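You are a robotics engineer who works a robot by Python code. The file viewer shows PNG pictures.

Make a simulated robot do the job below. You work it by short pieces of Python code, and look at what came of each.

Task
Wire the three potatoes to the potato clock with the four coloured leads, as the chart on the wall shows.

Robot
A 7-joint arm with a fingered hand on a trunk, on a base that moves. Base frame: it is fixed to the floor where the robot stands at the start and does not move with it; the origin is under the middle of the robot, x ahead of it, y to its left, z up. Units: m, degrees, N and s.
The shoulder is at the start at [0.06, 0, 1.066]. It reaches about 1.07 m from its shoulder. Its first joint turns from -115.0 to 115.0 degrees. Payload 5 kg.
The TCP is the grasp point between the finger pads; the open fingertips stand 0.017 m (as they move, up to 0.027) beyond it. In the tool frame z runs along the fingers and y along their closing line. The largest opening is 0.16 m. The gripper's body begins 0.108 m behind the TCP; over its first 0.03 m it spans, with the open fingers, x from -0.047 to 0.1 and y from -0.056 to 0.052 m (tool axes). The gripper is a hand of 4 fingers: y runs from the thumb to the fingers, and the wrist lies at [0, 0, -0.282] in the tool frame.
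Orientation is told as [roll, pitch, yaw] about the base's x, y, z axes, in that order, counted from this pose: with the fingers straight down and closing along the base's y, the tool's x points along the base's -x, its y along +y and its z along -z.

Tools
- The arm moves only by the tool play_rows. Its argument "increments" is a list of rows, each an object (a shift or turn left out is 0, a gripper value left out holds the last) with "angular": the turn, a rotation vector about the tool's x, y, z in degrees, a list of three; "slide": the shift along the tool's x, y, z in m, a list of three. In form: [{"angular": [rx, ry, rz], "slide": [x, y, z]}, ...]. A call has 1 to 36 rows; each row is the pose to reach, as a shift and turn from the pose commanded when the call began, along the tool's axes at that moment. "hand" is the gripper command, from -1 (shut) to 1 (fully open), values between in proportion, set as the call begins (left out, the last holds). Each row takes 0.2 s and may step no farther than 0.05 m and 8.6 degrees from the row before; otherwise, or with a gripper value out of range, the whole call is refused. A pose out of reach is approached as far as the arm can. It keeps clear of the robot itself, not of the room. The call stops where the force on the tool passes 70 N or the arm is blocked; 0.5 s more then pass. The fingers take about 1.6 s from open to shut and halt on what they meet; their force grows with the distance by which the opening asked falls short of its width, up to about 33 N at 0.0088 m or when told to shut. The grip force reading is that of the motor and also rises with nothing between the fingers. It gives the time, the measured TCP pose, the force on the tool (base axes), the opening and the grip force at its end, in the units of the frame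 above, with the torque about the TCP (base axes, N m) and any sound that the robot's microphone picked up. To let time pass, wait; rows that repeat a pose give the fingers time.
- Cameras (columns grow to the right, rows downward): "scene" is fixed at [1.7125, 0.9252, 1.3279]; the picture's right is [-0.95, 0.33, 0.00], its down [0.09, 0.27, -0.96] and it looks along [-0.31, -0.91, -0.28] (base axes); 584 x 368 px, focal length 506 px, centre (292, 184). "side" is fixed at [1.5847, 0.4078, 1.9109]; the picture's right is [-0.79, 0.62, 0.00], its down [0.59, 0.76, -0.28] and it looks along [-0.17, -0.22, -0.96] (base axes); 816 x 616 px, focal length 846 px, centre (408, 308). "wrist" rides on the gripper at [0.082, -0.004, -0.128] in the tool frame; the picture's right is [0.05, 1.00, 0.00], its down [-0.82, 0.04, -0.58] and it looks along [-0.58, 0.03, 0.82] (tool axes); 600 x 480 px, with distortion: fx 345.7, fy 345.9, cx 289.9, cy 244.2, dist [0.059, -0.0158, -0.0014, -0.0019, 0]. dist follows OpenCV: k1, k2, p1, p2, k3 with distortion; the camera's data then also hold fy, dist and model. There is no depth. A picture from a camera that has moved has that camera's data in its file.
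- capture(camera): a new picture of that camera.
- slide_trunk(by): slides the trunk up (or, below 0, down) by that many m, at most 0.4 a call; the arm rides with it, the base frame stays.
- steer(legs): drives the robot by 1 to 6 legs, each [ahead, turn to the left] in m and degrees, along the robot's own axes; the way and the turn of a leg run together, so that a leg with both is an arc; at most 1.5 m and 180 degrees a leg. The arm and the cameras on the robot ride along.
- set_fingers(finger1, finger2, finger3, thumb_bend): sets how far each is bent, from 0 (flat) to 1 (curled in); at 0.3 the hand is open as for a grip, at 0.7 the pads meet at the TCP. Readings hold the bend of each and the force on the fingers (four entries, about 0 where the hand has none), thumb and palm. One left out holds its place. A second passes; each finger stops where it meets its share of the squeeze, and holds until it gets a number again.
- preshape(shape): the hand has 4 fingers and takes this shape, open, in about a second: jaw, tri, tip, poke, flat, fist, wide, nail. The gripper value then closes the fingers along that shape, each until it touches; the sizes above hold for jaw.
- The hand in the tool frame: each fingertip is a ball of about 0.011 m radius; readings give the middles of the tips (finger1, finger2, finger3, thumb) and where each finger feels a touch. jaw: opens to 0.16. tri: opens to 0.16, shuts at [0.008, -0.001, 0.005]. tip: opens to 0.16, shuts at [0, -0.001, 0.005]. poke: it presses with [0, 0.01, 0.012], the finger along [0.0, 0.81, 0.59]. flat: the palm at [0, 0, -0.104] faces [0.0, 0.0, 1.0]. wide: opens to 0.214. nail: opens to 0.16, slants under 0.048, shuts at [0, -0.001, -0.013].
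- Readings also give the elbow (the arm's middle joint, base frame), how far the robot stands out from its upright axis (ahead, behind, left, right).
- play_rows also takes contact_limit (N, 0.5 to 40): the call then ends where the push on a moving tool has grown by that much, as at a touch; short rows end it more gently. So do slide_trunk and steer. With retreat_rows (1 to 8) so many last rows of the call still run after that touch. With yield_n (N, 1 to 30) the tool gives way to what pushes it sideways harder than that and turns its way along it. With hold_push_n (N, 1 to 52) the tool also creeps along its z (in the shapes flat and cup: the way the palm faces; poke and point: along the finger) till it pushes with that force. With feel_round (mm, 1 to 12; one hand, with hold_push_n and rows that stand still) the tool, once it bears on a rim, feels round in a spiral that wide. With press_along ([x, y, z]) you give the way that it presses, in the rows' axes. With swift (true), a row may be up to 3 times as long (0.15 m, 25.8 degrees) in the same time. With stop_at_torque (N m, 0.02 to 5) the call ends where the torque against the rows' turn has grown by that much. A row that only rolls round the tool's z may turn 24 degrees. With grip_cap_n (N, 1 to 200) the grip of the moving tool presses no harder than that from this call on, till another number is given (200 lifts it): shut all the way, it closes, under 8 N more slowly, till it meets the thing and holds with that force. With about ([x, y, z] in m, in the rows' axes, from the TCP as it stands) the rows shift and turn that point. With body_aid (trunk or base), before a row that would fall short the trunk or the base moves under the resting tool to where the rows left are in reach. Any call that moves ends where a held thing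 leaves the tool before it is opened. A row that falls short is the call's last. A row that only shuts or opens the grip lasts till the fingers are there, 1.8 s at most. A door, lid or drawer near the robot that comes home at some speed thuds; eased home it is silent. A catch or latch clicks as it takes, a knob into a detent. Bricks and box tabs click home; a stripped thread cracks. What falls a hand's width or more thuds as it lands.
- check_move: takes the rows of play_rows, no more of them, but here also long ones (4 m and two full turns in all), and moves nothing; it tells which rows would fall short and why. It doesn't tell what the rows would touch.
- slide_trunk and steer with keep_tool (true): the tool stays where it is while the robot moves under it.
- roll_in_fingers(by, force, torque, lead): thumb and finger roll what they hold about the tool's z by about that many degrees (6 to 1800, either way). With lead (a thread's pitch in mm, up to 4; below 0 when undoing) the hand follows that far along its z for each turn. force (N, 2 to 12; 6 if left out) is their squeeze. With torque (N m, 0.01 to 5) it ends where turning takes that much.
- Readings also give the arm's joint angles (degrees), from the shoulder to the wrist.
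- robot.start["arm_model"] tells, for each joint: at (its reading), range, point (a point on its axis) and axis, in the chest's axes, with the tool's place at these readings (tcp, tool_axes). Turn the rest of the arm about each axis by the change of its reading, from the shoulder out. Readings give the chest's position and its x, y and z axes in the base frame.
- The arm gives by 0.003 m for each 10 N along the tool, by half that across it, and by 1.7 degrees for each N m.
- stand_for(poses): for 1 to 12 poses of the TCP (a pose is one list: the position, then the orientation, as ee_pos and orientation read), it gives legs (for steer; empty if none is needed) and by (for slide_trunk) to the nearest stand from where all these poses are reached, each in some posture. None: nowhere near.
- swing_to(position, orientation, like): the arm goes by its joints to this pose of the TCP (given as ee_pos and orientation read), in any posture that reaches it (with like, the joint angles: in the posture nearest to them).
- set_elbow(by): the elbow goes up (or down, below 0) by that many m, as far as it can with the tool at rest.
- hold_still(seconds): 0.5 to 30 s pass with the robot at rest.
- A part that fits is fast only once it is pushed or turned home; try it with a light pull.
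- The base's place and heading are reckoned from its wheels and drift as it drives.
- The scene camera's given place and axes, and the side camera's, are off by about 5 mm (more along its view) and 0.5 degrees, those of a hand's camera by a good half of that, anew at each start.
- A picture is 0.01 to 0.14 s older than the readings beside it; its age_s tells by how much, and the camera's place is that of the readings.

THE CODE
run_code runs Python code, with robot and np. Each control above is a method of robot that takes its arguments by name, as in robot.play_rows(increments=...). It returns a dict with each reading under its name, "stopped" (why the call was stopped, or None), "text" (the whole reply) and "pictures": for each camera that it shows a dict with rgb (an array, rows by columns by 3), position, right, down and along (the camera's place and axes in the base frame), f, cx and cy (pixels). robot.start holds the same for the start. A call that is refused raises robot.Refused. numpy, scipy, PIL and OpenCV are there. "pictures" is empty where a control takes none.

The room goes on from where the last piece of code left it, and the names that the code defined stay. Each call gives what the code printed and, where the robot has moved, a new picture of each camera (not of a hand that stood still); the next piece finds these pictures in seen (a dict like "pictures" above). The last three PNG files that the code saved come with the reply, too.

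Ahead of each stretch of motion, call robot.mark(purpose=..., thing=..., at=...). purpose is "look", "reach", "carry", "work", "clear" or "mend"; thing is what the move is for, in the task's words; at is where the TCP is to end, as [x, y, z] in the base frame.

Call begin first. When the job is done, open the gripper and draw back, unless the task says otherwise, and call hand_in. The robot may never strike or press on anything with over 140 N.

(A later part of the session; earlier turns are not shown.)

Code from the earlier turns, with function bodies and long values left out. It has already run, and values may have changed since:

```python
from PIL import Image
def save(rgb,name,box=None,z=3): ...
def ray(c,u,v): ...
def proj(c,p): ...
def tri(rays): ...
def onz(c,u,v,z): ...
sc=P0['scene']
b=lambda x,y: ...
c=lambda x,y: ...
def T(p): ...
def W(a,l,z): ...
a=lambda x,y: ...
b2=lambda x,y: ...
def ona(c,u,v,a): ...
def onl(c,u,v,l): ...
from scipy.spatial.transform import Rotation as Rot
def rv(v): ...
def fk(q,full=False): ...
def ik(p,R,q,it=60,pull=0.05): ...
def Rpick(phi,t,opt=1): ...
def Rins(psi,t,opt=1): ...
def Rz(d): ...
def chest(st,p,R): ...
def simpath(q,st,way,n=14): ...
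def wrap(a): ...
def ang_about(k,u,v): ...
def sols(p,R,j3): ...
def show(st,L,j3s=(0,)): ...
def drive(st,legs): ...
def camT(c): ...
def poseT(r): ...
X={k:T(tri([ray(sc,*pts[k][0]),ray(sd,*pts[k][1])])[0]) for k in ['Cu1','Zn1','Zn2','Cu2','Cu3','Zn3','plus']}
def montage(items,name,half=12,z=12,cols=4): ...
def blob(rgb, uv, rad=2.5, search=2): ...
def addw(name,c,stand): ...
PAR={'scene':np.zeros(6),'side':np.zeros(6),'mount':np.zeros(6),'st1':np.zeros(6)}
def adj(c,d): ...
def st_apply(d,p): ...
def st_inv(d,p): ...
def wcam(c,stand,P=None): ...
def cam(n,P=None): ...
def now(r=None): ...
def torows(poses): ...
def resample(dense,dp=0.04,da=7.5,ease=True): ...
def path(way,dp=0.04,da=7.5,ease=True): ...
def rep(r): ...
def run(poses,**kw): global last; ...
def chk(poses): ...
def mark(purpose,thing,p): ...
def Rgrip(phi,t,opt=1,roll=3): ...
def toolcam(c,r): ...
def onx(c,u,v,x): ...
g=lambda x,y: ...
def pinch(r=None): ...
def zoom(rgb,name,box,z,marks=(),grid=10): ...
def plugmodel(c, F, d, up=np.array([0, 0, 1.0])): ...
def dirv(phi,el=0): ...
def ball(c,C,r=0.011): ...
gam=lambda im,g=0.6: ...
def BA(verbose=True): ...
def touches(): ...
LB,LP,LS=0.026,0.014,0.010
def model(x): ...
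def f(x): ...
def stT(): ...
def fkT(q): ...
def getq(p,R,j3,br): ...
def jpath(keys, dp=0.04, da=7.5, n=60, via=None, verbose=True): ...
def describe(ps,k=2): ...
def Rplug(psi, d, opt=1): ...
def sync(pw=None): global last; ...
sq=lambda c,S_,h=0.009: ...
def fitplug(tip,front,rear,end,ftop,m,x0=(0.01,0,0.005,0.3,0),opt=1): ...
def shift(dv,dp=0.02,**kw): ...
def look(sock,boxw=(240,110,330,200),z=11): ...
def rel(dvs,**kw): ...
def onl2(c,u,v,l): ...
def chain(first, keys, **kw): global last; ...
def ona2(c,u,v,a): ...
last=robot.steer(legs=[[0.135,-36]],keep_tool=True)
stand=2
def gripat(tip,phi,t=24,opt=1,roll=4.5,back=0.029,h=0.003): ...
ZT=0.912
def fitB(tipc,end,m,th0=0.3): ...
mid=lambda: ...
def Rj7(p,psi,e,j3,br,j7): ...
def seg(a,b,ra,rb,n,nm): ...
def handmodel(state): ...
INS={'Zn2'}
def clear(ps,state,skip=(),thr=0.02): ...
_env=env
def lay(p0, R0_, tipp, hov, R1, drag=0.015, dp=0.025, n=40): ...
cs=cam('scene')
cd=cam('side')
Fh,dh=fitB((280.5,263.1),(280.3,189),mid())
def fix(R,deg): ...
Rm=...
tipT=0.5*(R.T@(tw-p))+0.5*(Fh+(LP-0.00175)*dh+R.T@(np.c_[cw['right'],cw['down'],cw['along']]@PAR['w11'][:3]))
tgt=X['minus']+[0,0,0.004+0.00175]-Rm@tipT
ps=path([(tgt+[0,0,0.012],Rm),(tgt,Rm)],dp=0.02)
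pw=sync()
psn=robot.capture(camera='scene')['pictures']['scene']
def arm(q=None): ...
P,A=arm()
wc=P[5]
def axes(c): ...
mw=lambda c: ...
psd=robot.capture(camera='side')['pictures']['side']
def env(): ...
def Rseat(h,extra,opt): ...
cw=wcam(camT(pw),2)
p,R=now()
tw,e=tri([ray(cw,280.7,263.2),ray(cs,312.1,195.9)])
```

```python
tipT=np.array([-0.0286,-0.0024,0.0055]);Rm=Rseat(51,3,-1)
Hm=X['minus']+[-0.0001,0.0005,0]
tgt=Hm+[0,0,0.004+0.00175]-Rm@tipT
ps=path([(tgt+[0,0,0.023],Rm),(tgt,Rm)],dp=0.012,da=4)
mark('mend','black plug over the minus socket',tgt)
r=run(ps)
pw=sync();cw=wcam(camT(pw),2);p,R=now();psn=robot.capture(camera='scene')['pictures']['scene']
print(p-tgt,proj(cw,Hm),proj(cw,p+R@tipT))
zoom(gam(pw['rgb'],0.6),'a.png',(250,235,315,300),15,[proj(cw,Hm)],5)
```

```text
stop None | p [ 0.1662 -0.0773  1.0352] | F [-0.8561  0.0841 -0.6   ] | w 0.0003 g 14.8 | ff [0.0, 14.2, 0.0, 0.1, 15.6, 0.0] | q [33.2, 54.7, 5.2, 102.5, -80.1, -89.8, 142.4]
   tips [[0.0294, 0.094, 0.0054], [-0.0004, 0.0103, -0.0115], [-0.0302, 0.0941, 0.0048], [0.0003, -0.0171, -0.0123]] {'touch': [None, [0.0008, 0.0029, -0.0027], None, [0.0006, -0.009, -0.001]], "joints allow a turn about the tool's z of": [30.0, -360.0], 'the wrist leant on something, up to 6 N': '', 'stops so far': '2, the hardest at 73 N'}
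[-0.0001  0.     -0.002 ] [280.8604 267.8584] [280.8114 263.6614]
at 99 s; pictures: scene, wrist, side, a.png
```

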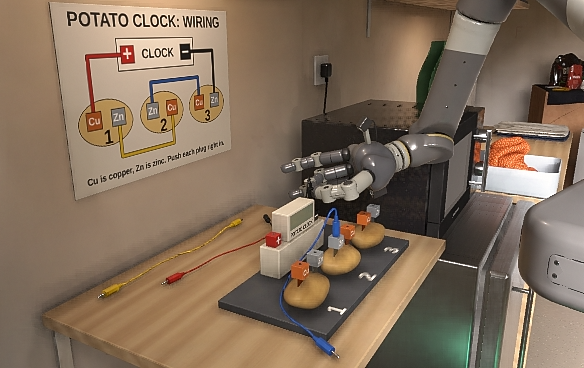

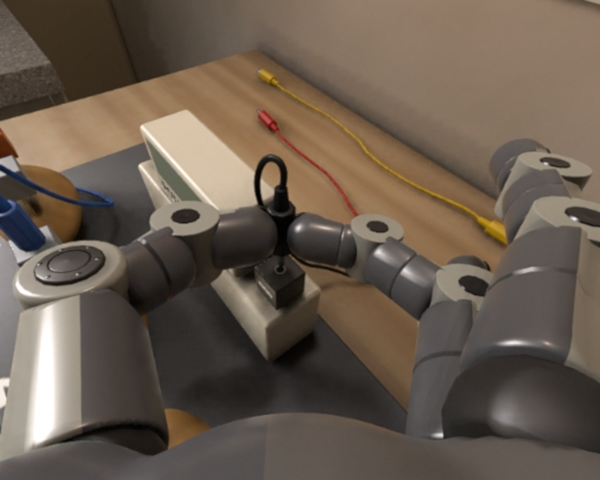

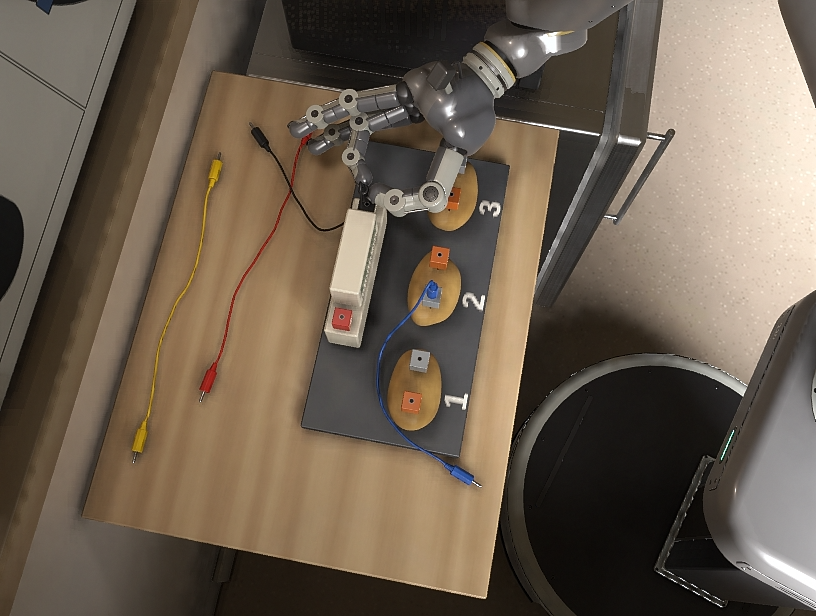

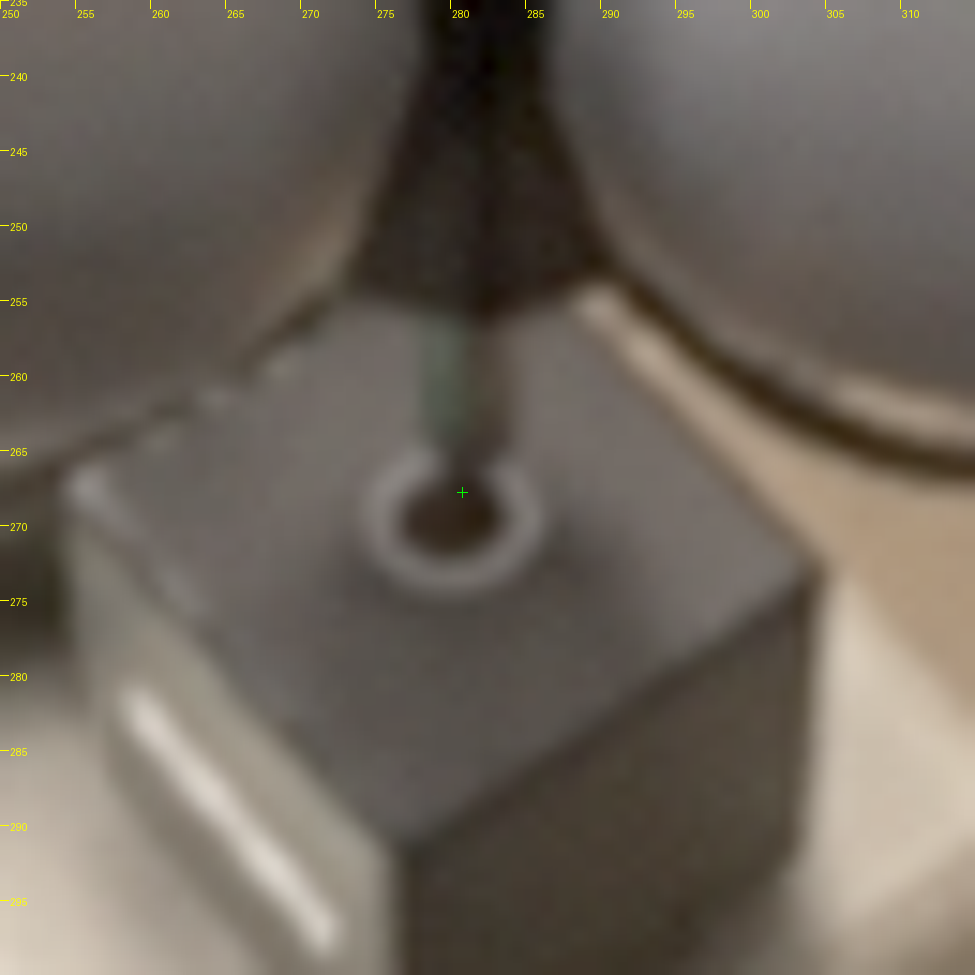

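```python
p,R=now();hz=R[:,2]*[1,1,0];hz/=np.linalg.norm(hz);cor=-0.0008*hz-0.0004*R[:,1]
mark('work','black plug into the minus socket',p+[0,0,-0.017])
r=rel([cor+[0,0,-h] for h in (0.0005,0.003,0.006,0.009,0.012,0.015,0.018)],contact_limit=8)
pw=sync();cw=wcam(camT(pw),2);p,R=now();print(p+R@tipT-Hm-[0,0,0.00175])
zoom(gam(pw['rgb'],0.6),'a.png',(240,190,325,300),9,[proj(cw,Hm)],5)
```

```text
stop stopped in row 5: the force on the tool changed by as much as was asked; the commanded pose now lies on the row's line, as far along as the tool got | p [ 0.1644 -0.0791  1.029 ] | F [-0.5739  0.1031  0.8   ] | w 0.0 g 25.2 | ff [0.0, 20.4, 0.1, 0.1, 23.0, 0.1] | q [33.2, 55.4, 5.1, 102.1, -80.2, -89.8, 142.1]
   tips [[0.0294, 0.094, 0.0054], [-0.0004, 0.0103, -0.0115], [-0.0302, 0.0941, 0.0048], [0.0003, -0.0171, -0.0123]] {'touch': [None, [0.0012, 0.0032, -0.0015], None, [-0.0002, -0.0089, -0.0012]], "joints allow a turn about the tool's z of": [30.0, -360.0], 'stops so far': '2, the hardest at 73 N', 'stopped in row 5': "the force on the tool changed by as much as was asked; the commanded pose now lies on the row's line, as far along as the tool got"}
[ 0.0001 -0.0015 -0.0023]
at 101 s; pictures: scene, wrist, side, a.png
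```

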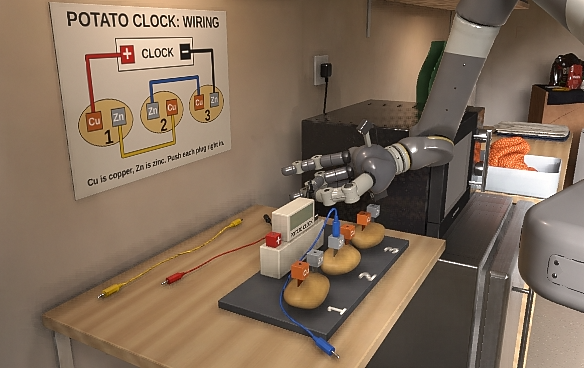

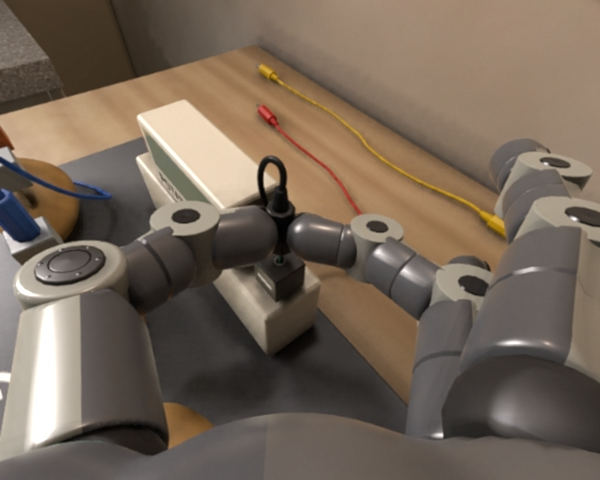

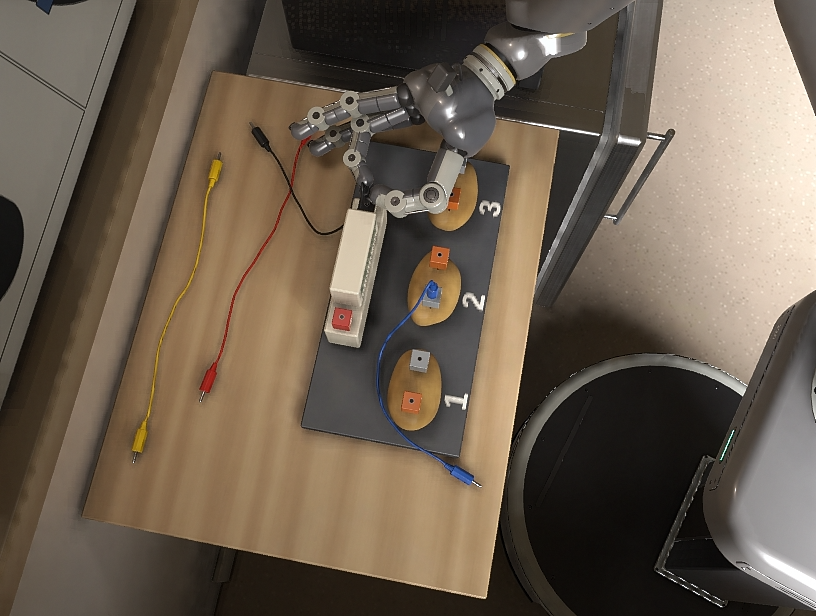

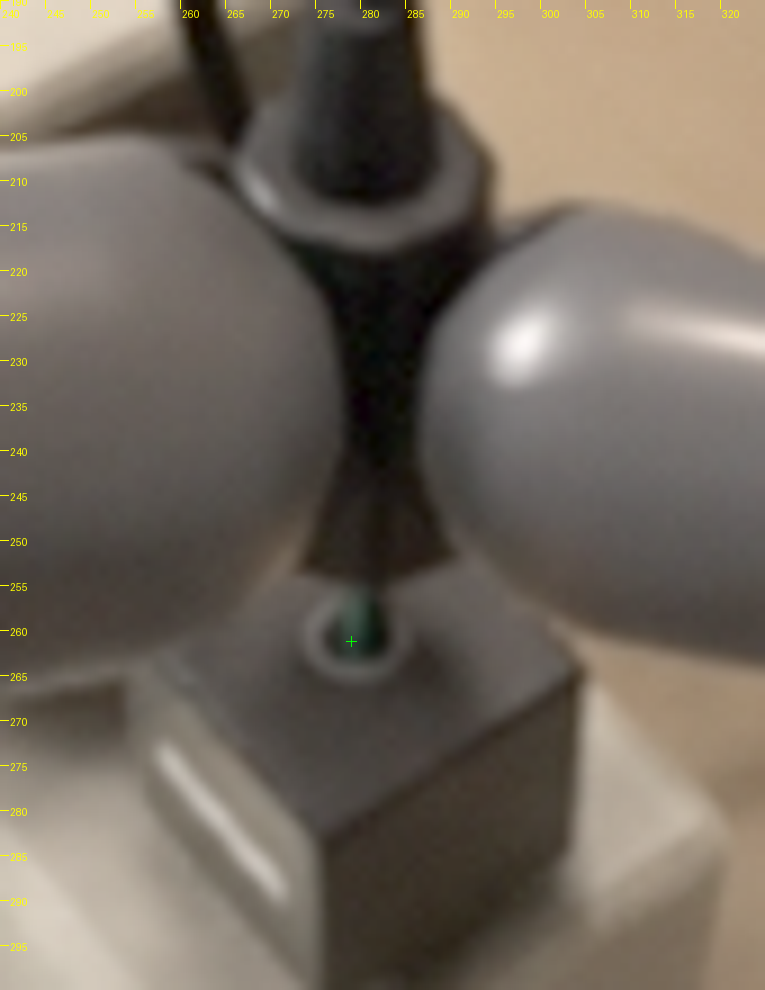

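```python
cor=0.0009*hz-0.0002*R[:,1]
r=rel([cor+[0,0,-h] for h in (0.0005,0.003,0.0055,0.008,0.0105,0.013,0.015,0.0165)],contact_limit=16)
pw=sync();cw=wcam(camT(pw),2);p,R=now();print(p+R@tipT-Hm-[0,0,0.00175])
zoom(gam(pw['rgb'],0.6),'a.png',(240,190,325,300),9,[proj(cw,Hm)],5)
```

```text
stop None | p [ 0.1644 -0.078   1.0165] | F [0.3948 0.4518 7.4   ] | w 0.0 g 33.0 | ff [0.0, 27.5, 0.0, 0.1, 29.7, 0.0] | q [33.1, 57.1, 5.0, 101.3, -80.0, -89.6, 141.1]
   tips [[0.0298, 0.0951, 0.0047], [-0.0004, 0.0103, -0.0115], [-0.0302, 0.0948, 0.0052], [0.0003, -0.0171, -0.0123]] {'touch': [None, [0.0006, 0.0026, -0.0013], None, [0.0005, -0.0093, -0.0015]], "joints allow a turn about the tool's z of": [30.0, -360.0], 'heard': 'snap', 'stops so far': '2, the hardest at 73 N'}
[-0.0002 -0.     -0.0143]
at 103 s; pictures: scene, wrist, side, a.png
```

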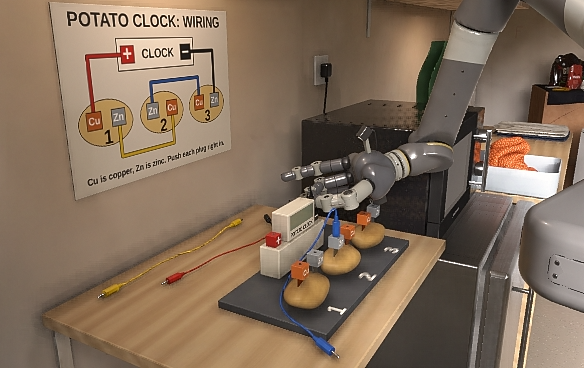

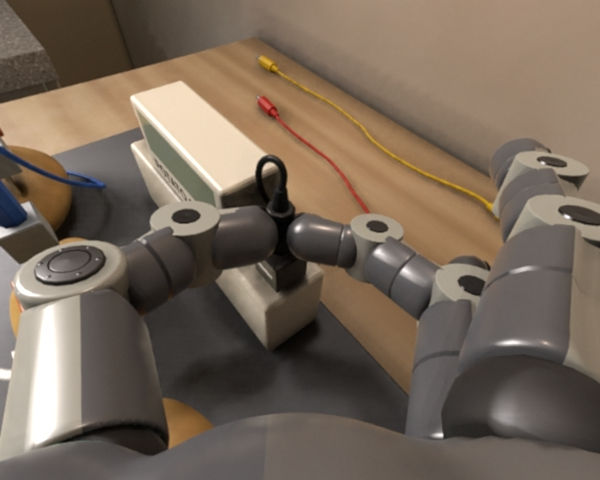

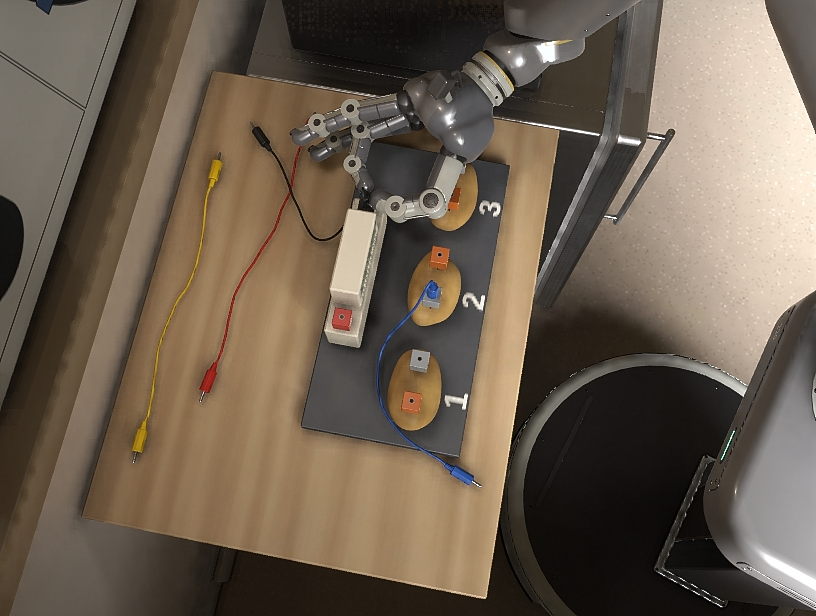

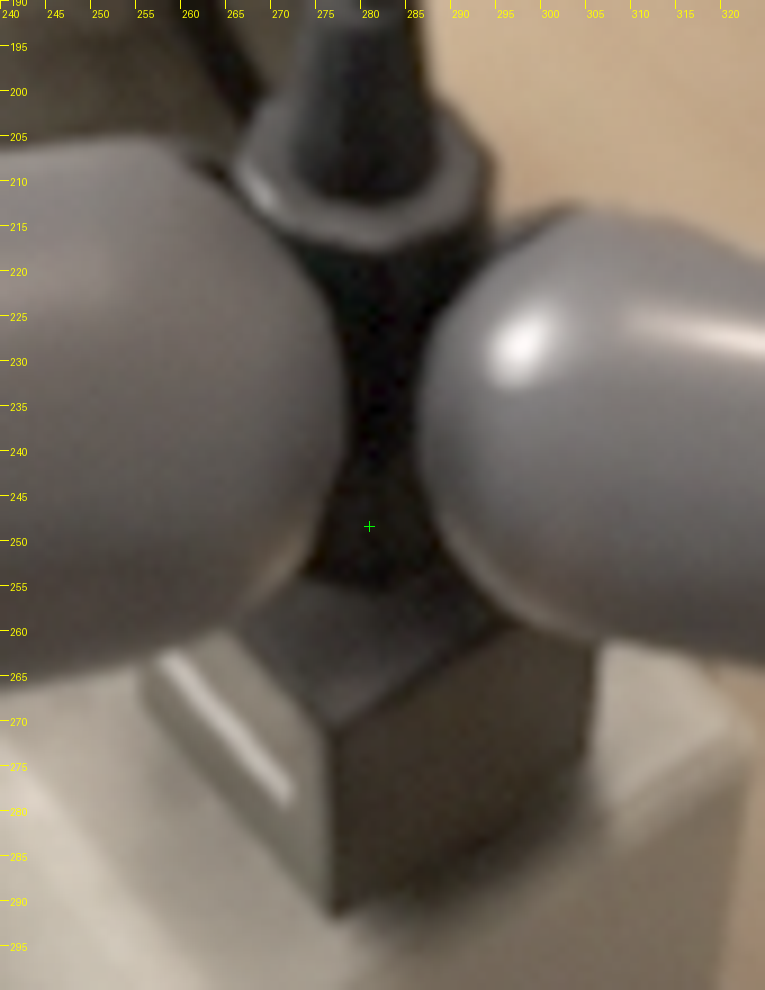

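```python
def pulltest(up=0.0052):
    z0=now()[0][2];r=rel([(0,0,up/2),(0,0,up),(0,0,up),(0,0,up)]);sync();print('moved up by %.4f'%(now()[0][2]-z0));return r['mean force'][2],now()[0][2]-z0
f,dz=pulltest()
```

```text
stop None | p [ 0.1645 -0.0781  1.0169] | F [-1.8811 -0.4809 -7.9   ] | w 0.0 g 33.2 | ff [0.0, 25.7, 0.0, 0.0, 28.4, 0.1] | q [33.1, 56.9, 5.0, 101.6, -80.1, -89.5, 141.1]
   tips [[0.03, 0.0936, 0.0053], [-0.0004, 0.0103, -0.0115], [-0.0297, 0.0942, 0.005], [0.0003, -0.0171, -0.0123]] {'mean force': [-0.14, 1.06, -7.04], 'touch': [None, [0.0001, 0.0031, -0.0016], None, [-0.0002, -0.0098, -0.0014]], "joints allow a turn about the tool's z of": [30.0, -360.0], 'stops so far': '2, the hardest at 73 N'}
moved up by 0.0003
at 104 s; pictures: scene, wrist, side
```

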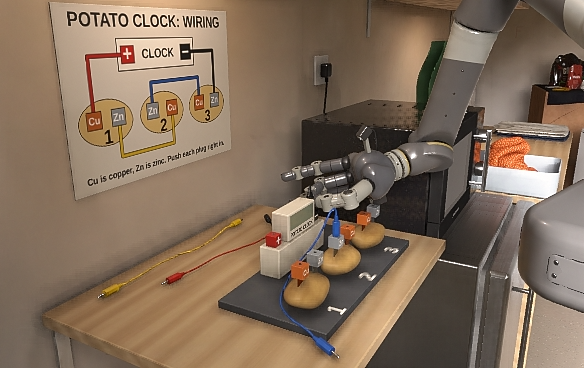

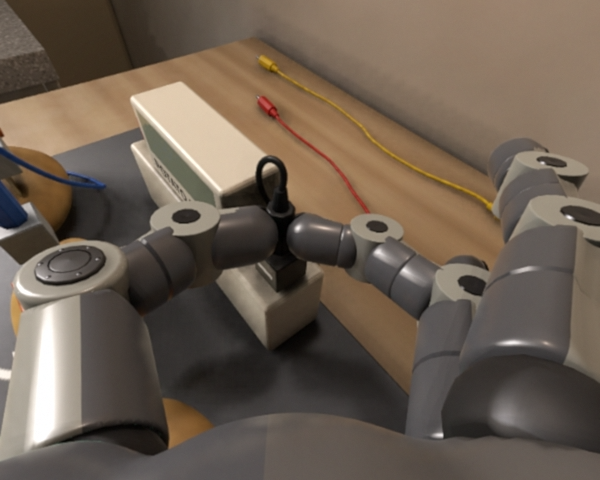

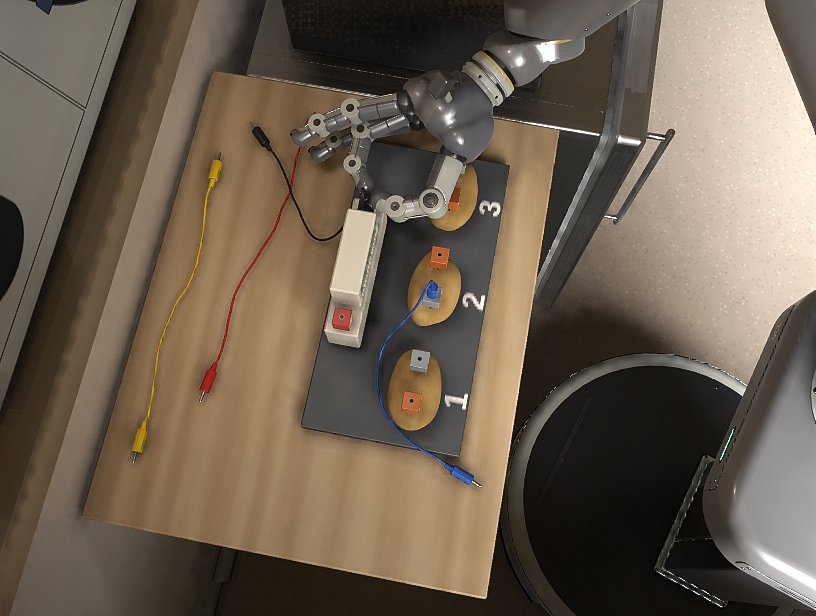

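```python
p,R=now();hz=R[:,2]*[1,1,0];hz/=np.linalg.norm(hz)
mark('clear','black plug in the minus socket',p-0.012*hz+[0,0,0.06])
r=rel([(0,0,-0.0025)]*3,hand=-0.74);sync();INS.add('minus')
psd=robot.capture(camera='side')['pictures']['side']
zoom(gam(psd['rgb'],0.8),'a.png',(435,450,495,500),16,grid=5)
zoom(gam(psd['rgb'],0.8),'b.png',(235,110,295,160),16,grid=5)
```

```text
stop None | p [ 0.1664 -0.0777  1.0165] | F [0.348  0.0943 0.6   ] | w 0.0187 g 0.0 | ff [0.0, 0.0, 0.0, 0.1, 0.1, 0.0] | q [33.1, 57.1, 5.0, 101.4, -80.1, -89.5, 141.0]
   tips [[0.0306, 0.1108, -0.0039], [-0.0003, 0.0214, -0.0117], [-0.0293, 0.1142, -0.0059], [-0.0006, -0.0261, -0.013]] {'mean force': [-0.15, 0.13, 0.12], "joints allow a turn about the tool's z of": [30.0, -360.0], 'stops so far': '2, the hardest at 73 N'}
at 105 s; pictures: scene, wrist, side, a.png, b.png
```

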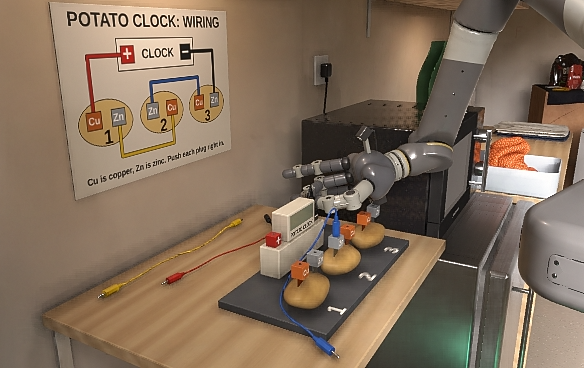

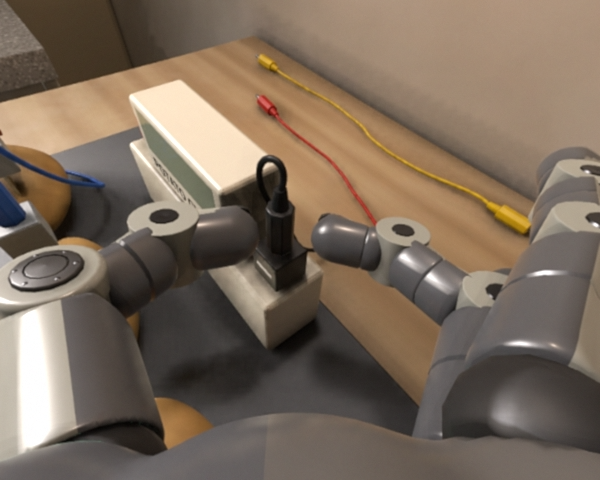

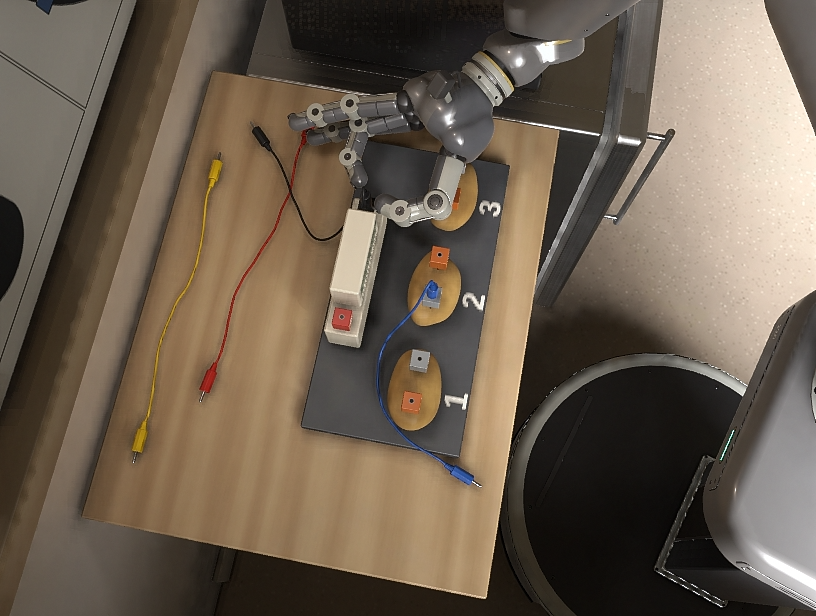

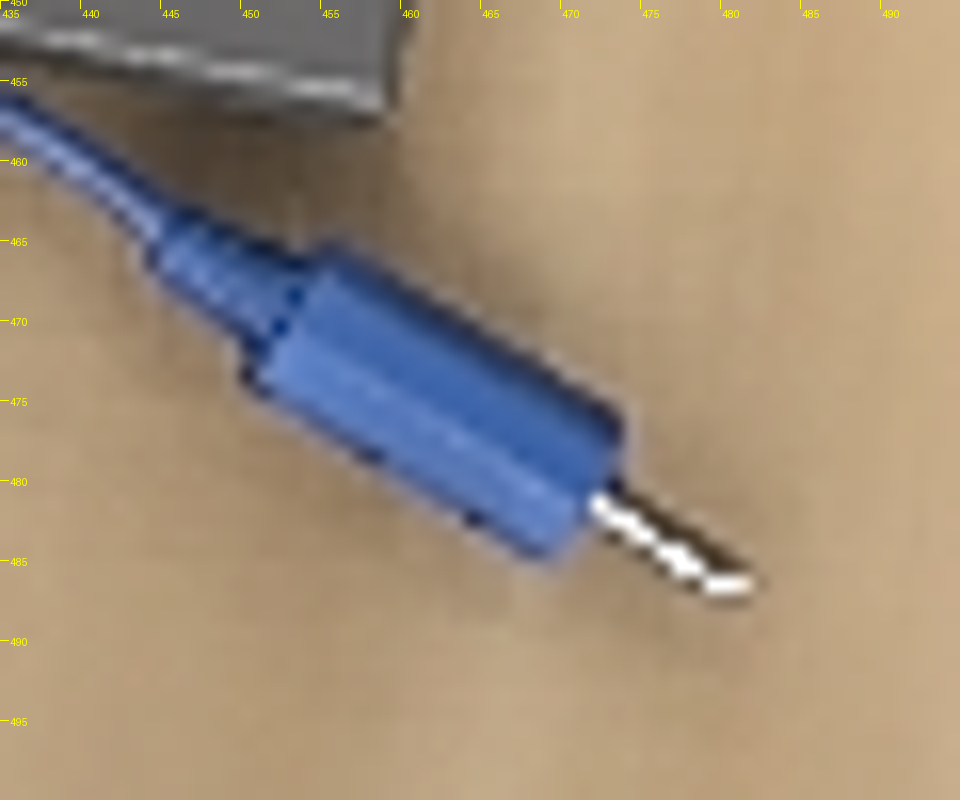

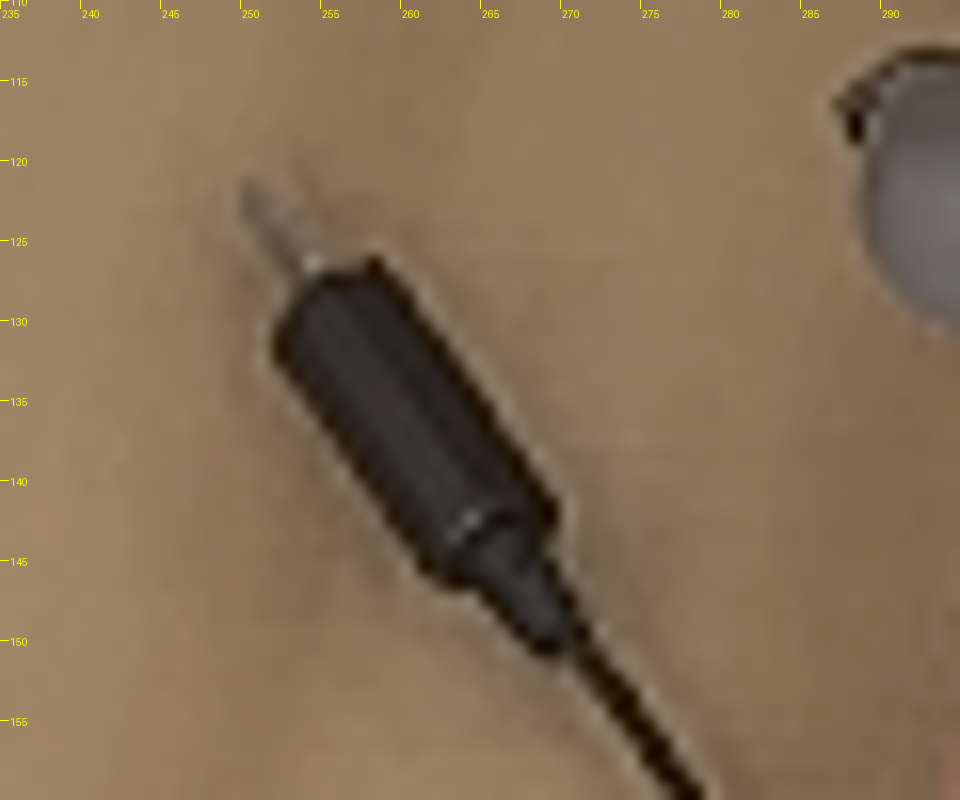

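```python
def lying(c,tip,end,z=0.918):
    a_,b_=onz(c,*tip,z),onz(c,*end,z);d=a_-b_;phi=np.degrees(np.arctan2(d[1],d[0]));m=(a_+b_)/2
    print('tip',a_,'len %.4f phi %.1f'%(np.linalg.norm(d),phi));return m+0.025*dirv(phi),phi
tb,phb=lying(cd,(481.7,486.5),(444.8,464.6));tk,phk=lying(cd,(250.3,121),(270.2,150))
pg,Rg=gripat(tb,phb,24,1);clear([(pg,Rg)],'open',skip=('table',));print(getq(pg,Rg,0,-1),getq(pg,Rg,-15,-1))
Rc=Rins(25,16);clear([(X['Cu3']+[0,0,0.0155],Rc)],'shut');print(getq(X['Cu3']+[0,0,0.0155],Rc,15,-1))
p,R=now()
ps=chain([(p-0.007*hz+[0,0,0.02],R),(p-0.012*hz+[0,0,0.06],R)],[(pg+[0,0,0.016],Rg,-15,-1)],via=[(0,0.25,(0.12,-0.02,1.13)),(0,0.62,(0.02,0.15,1.09)),(0,0.86,pg+[0.003,-0.003,0.07])])
describe(ps,2);clear(ps,'open');chk(ps)
```

```text
tip [-0.0317  0.2107  0.918 ] len 0.0493 phi 160.3
tip [ 0.3454 -0.1983  0.918 ] len 0.0507 phi -45.4
clearance mm: {'Cu1': '-5 body@0', 'board': '-4 thumb@0'}
[ -24.1839   42.2971    0.      116.5948 -145.7503  -50.1862  110.4923] [ -37.25     43.4725  -15.      116.5967 -130.9061  -55.097   100.902 ]
clearance mm: {'Zn3': '7 thumb@0', 'Cu3': '9 f2@0', 'potato2': '19 idle@0'}
[ 56.8453  51.0495  15.     129.83   -69.2119 -73.4783 -69.5067]
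miss 0.000 qmin [ -37.   20.  -15.  104. -132.  -92.  103.] qmax [ 34.  49.   5. 128. -81. -57. 146.] end [ -37.   41.  -15.  117. -132.  -57.  103.]
[ 0.162 -0.08   1.027] z [ 0.6   0.76 -0.27] x [0.19 0.19 0.96] low idle 0.984 cam 1.153
[ 0.154 -0.08   1.085] z [ 0.58  0.76 -0.31] x [0.18 0.25 0.95] low idle 1.046 cam 1.213
[ 0.135 -0.047  1.12 ] z [ 0.49  0.75 -0.45] x [0.1  0.46 0.88] low idle 1.100 cam 1.257
[0.106 0.004 1.128] z [ 0.37  0.73 -0.57] x [-0.02  0.62  0.78] low idle 1.120 cam 1.268
[0.066 0.069 1.118] z [ 0.22  0.72 -0.66] x [-0.16  0.69  0.71] low idle 1.115 cam 1.259
[0.033 0.125 1.102] z [ 0.06  0.69 -0.73] x [-0.33  0.7   0.63] low idle 1.101 cam 1.243
[0.015 0.162 1.077] z [-0.07  0.61 -0.79] x [-0.51  0.66  0.56] low idle 1.079 cam 1.218
[0.004 0.188 1.029] z [-0.21  0.51 -0.83] x [-0.65  0.56  0.51] low idle 1.026 cam 1.170
[-0.002  0.201  0.977] z [-0.31  0.37 -0.88] x [-0.77  0.44  0.46] low idle 0.968 cam 1.117
[-0.004  0.203  0.939] z [-0.35  0.23 -0.91] x [-0.86  0.31  0.41] low idle 0.925 cam 1.078
clearance mm: {'microwave': '-3 wrist@1', 'board': '7 thumb@19', 'minusplug': '7 thumb@0', 'display': '8 thumb@0', 'Cu1': '9 body@19', 'Zn3': '15 body@0', 'table': '17 thumb@19'}
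20 every row is in reach
fingertips at the last pose, as now bent (base frame): [[1.559, 0.435, 0.957], [1.487, 0.374, 0.944], [1.584, 0.385, 0.935], [1.444, 0.357, 0.942]]
at 105 s; pictures: scene, wrist, side
```

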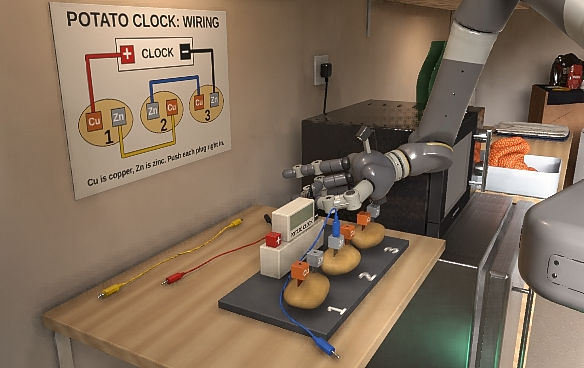

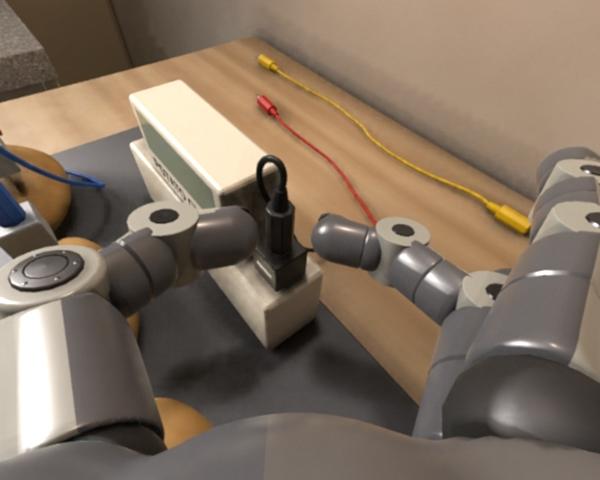

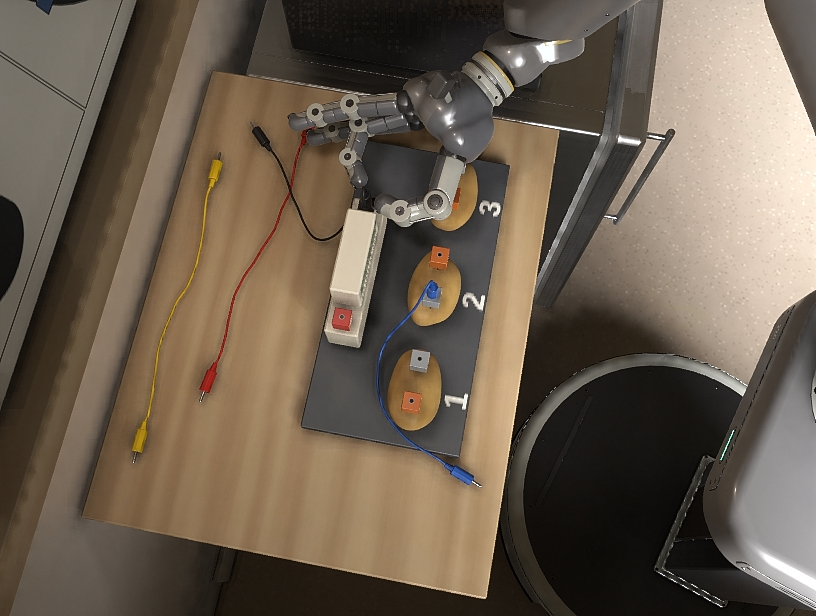

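```python
def grip2(tip,phi,yaw,t,opt,roll,back,h=0.003):
    R=Rgrip(phi+yaw,t,opt,roll);G=np.array([tip[0],tip[1],ZT+h])-back*dirv(phi);return G-R@np.array([0,-0.002,0]),R
for t,roll in((16,2.3),(19,3)):
  for yaw in(0,-8,-15):
    for back in(0.029,0.026):
        g_=grip2(tb,phb,yaw,t,1,roll,back);print(t,yaw,back,end=' ');clear([g_],'open',skip=('table',))
```

```text
16 0 0.029 clearance mm: {'board': '-2 thumb@0', 'Cu1': '10 body@0'}
16 0 0.026 clearance mm: {'board': '1 thumb@0', 'Cu1': '12 body@0'}
16 -8 0.029 clearance mm: {'board': '1 thumb@0', 'Cu1': '9 body@0'}
16 -8 0.026 clearance mm: {'board': '4 thumb@0', 'Cu1': '11 body@0'}
16 -15 0.029 clearance mm: {'board': '4 thumb@0', 'Cu1': '9 body@0'}
16 -15 0.026 clearance mm: {'board': '7 thumb@0', 'Cu1': '11 body@0'}
19 0 0.029 clearance mm: {'board': '-2 thumb@0', 'Cu1': '5 body@0'}
19 0 0.026 clearance mm: {'board': '0 thumb@0', 'Cu1': '6 body@0'}
19 -8 0.029 clearance mm: {'board': '1 thumb@0', 'Cu1': '3 body@0'}
19 -8 0.026 clearance mm: {'board': '4 thumb@0', 'Cu1': '5 body@0'}
19 -15 0.029 clearance mm: {'Cu1': '3 body@0', 'board': '4 thumb@0'}
19 -15 0.026 clearance mm: {'Cu1': '5 body@0', 'board': '6 thumb@0'}
at 105 s; pictures: none, as the robot has not moved
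```

```python
pg,Rg=grip2(tb,phb,-11,17,1,2.5,0.0265)
R1=Rseat(51,6,-1);R2=Rseat(49,10,-1)
ps=chain([(p-0.004*hz+[0,0,0.02],R1),(p-0.009*hz+[0,0,0.06],R2)],[(pg+[0,0,0.018],Rg,-10,-1)],via=[(0,0.22,(0.12,-0.02,1.13)),(0,0.6,(0.015,0.16,1.09)),(0,0.85,pg+[0,0,0.075])])
clear(ps,'open');chk(ps)
r=run(ps[:3],hand=-0.72)
mark('reach','free plug of the blue lead',pg)
r=run(ps[3:])
pw=sync();cw=wcam(camT(pw),stand);print(now()[0]-pg)
zoom(gam(pw['rgb']),'a.png',(225,150,355,290),8,plugmodel(cw,tb-LP*dirv(phb),dirv(phb))+[proj(cw,X['boardFL'])])
```

```text
miss 0.000 qmin [ -35.   14.  -10.  108. -137.  -83.  112.] qmax [ 33.  44.   5. 133. -85. -43. 146.] end [ -35.   36.  -10.  124. -137.  -43.  112.]
clearance mm: {'microwave': '4 wrist@0', 'display': '6 thumb@0', 'minusplug': '6 thumb@0', 'board': '14 thumb@18', 'table': '19 idle@18', 'Zn3': '20 body@0'}
19 every row is in reach
fingertips at the last pose, as now bent (base frame): [[1.569, 0.42, 0.952], [1.486, 0.374, 0.946], [1.583, 0.363, 0.936], [1.441, 0.365, 0.946]]
stop None | p [ 0.1551 -0.0781  1.0872] | F [ 0.3012 -0.2632  0.3   ] | w 0.0213 g 0.0 | ff [0.0, 0.1, 0.1, 0.1, 0.0, 0.0] | q [29.3, 40.8, 1.5, 109.9, -84.3, -83.1, 145.0]
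   tips [[0.0302, 0.1236, -0.0137], [0.0, 0.0228, -0.0112], [-0.0304, 0.1253, -0.015], [0.0003, -0.0245, -0.0142]] {"joints allow a turn about the tool's z of": [20.0, -320.0], 'stops so far': '2, the hardest at 73 N'}
stop None | p [-0.0083  0.2015  0.9335] | F [-0.9036  0.7896 -0.3   ] | w 0.0213 g 0.1 | ff [0.0, 0.0, 0.0, 0.0, 0.0, 0.0] | q [-26.5, 35.2, -1.2, 124.7, -146.1, -39.9, 117.2]
   tips [[0.0302, 0.1241, -0.0154], [0.0, 0.0228, -0.0112], [-0.0304, 0.1253, -0.015], [0.0003, -0.0245, -0.0142]] {"joints allow a turn about the tool's z of": [70.0, -300.0], 'stops so far': '2, the hardest at 73 N'}
[-0.0038 -0.0035  0.0168]
at 110 s; pictures: scene, wrist, side, a.png
```

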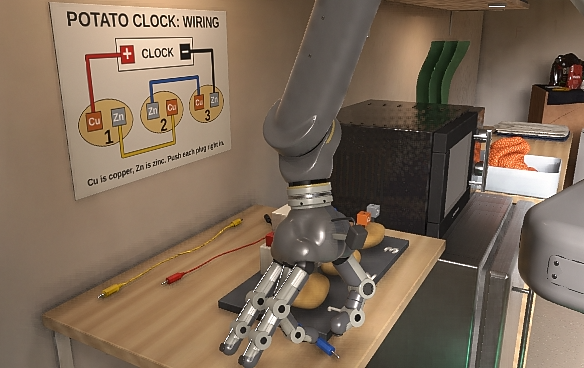

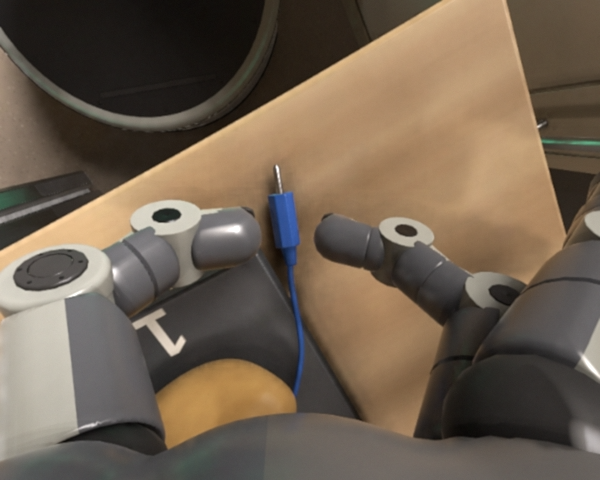

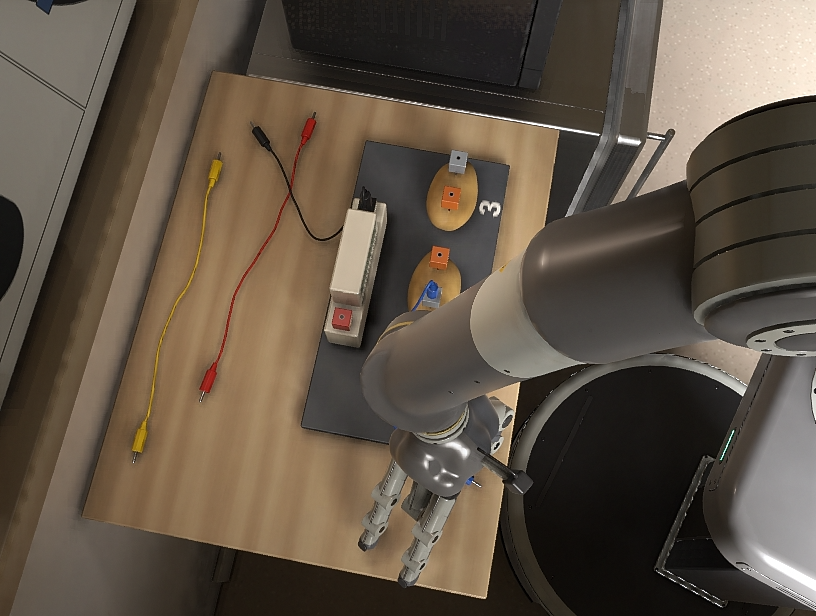

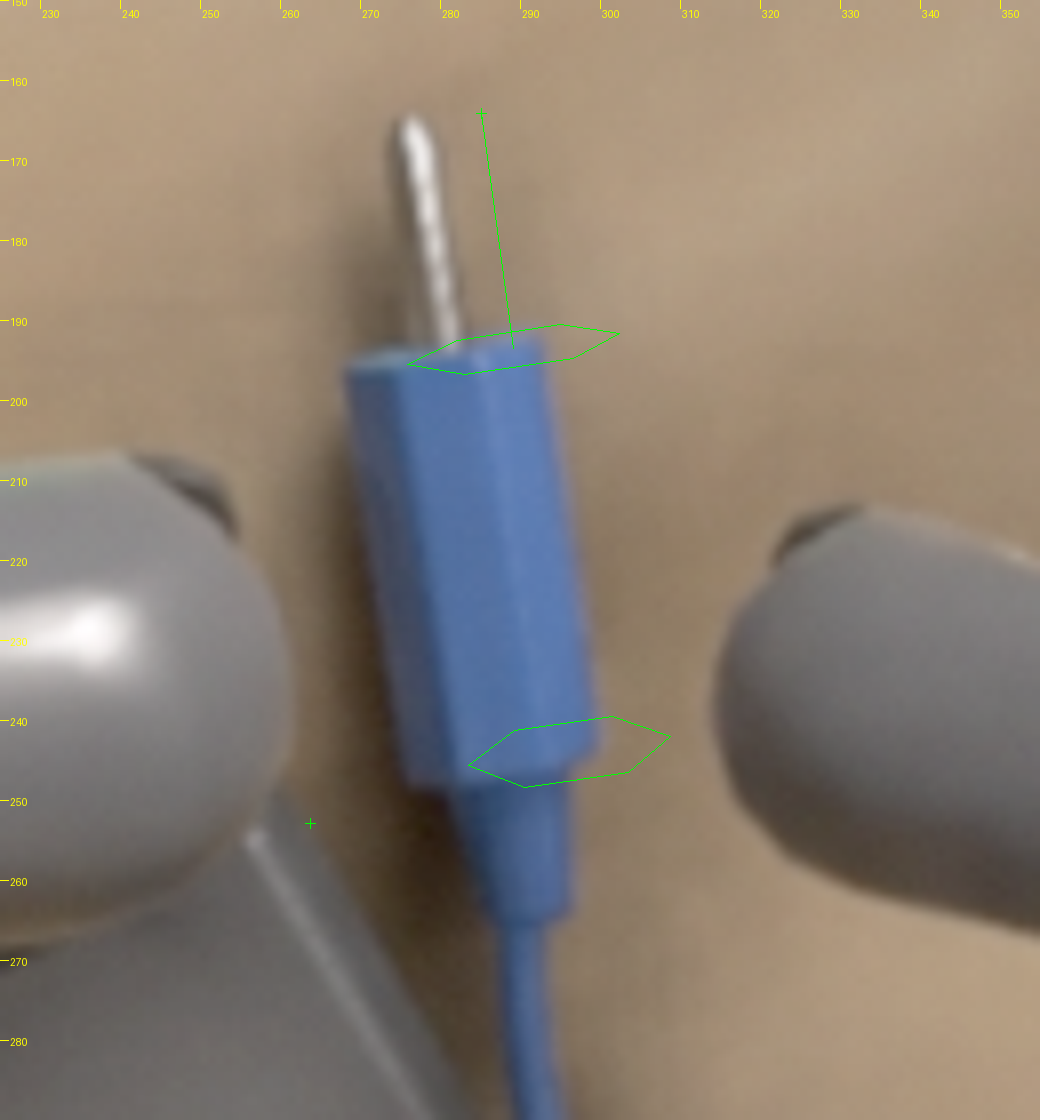

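```python
import inspect
names=['now','sync','run','rel','shift','path','resample','jpath','chain','getq','Rj7','show','stT','chk','clear','describe','mark','rep','touches','mid','Rpick','Rgrip','Rins','Rplug','Rseat','gripat','grip2','lying','fitplug','fitB','look','pulltest','lay','zoom','gam','plugmodel','ball','sq','blob','montage','ray','proj','tri','onz','dirv','wcam','camT','addw','BA','cam','adj']
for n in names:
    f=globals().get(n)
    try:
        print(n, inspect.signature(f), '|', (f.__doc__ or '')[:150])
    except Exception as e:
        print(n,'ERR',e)
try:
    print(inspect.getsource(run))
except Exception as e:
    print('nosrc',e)
print(now()); print(tb,phb,Fh,dh,INS)
```

```text
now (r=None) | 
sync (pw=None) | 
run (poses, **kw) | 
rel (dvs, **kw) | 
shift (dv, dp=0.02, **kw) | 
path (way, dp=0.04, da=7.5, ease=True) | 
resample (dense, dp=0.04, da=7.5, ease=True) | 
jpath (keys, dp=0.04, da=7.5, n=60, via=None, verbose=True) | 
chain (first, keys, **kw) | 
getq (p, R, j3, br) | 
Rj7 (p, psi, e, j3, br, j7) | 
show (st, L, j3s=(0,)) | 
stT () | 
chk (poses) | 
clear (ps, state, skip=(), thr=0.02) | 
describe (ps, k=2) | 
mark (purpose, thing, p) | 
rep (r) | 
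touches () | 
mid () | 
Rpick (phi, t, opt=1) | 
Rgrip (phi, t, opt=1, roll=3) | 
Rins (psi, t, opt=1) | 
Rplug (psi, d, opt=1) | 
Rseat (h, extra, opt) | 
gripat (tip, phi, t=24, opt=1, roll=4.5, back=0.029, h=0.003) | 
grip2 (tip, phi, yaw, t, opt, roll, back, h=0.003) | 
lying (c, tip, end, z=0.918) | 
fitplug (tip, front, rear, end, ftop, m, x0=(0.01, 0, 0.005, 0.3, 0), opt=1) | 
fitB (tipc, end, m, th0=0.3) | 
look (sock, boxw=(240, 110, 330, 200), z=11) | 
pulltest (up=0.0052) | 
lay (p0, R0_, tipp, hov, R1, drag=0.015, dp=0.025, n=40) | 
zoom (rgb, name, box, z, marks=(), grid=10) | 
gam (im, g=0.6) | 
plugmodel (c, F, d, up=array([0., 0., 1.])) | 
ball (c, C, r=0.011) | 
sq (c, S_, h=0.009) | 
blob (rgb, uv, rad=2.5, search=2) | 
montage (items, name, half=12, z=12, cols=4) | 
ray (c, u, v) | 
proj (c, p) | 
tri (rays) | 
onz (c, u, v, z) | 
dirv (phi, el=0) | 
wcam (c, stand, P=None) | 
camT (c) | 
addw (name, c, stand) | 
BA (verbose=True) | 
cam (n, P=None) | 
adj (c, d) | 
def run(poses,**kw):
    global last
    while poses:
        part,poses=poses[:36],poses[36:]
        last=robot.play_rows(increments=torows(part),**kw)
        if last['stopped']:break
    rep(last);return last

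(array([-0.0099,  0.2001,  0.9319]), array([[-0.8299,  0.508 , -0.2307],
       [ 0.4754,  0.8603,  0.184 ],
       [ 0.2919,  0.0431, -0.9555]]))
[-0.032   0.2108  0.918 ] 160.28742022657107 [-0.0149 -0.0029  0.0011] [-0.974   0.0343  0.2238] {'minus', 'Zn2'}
at 110 s; pictures: none, as the robot has not moved
```

```python
pw=sync();cw=wcam(camT(pw),stand)
tb2,phb2=lying(cw,(276,164.3),(291,265));print(tb2,phb2,tb,phb)
pg,Rg=grip2(tb2,phb2,-11,17,1,2.5,0.0265);p,R=now()
print(pg,p-pg,np.degrees(Rot.from_matrix(R.T@Rg).as_rotvec()))
F_=tb2-LP*dirv(phb2)
zoom(gam(pw['rgb'],0.8),'a.png',(200,120,380,320),5,plugmodel(cw,F_,dirv(phb2)))
Image.fromarray(robot.capture(camera='side')['pictures']['side']['rgb']).save('b.png')
Image.fromarray(robot.capture(camera='scene')['pictures']['scene']['rgb']).save('c.png')
print(last['fingertips'])
```

```text
tip [-0.034  0.207  0.918] len 0.0516 phi 160.4
[-0.0332  0.2067  0.918 ] 160.39279565249834 [-0.032   0.2108  0.918 ] 160.28742022657107
[-0.0072  0.1996  0.9151] [-0.0026  0.0005  0.0168] [-0.0439  0.0086  0.0338]
[[0.0302, 0.1241, -0.0154], [0.0, 0.0228, -0.0112], [-0.0304, 0.1253, -0.015], [0.0003, -0.0245, -0.0142]]
at 110 s; pictures: a.png, b.png, c.png
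```

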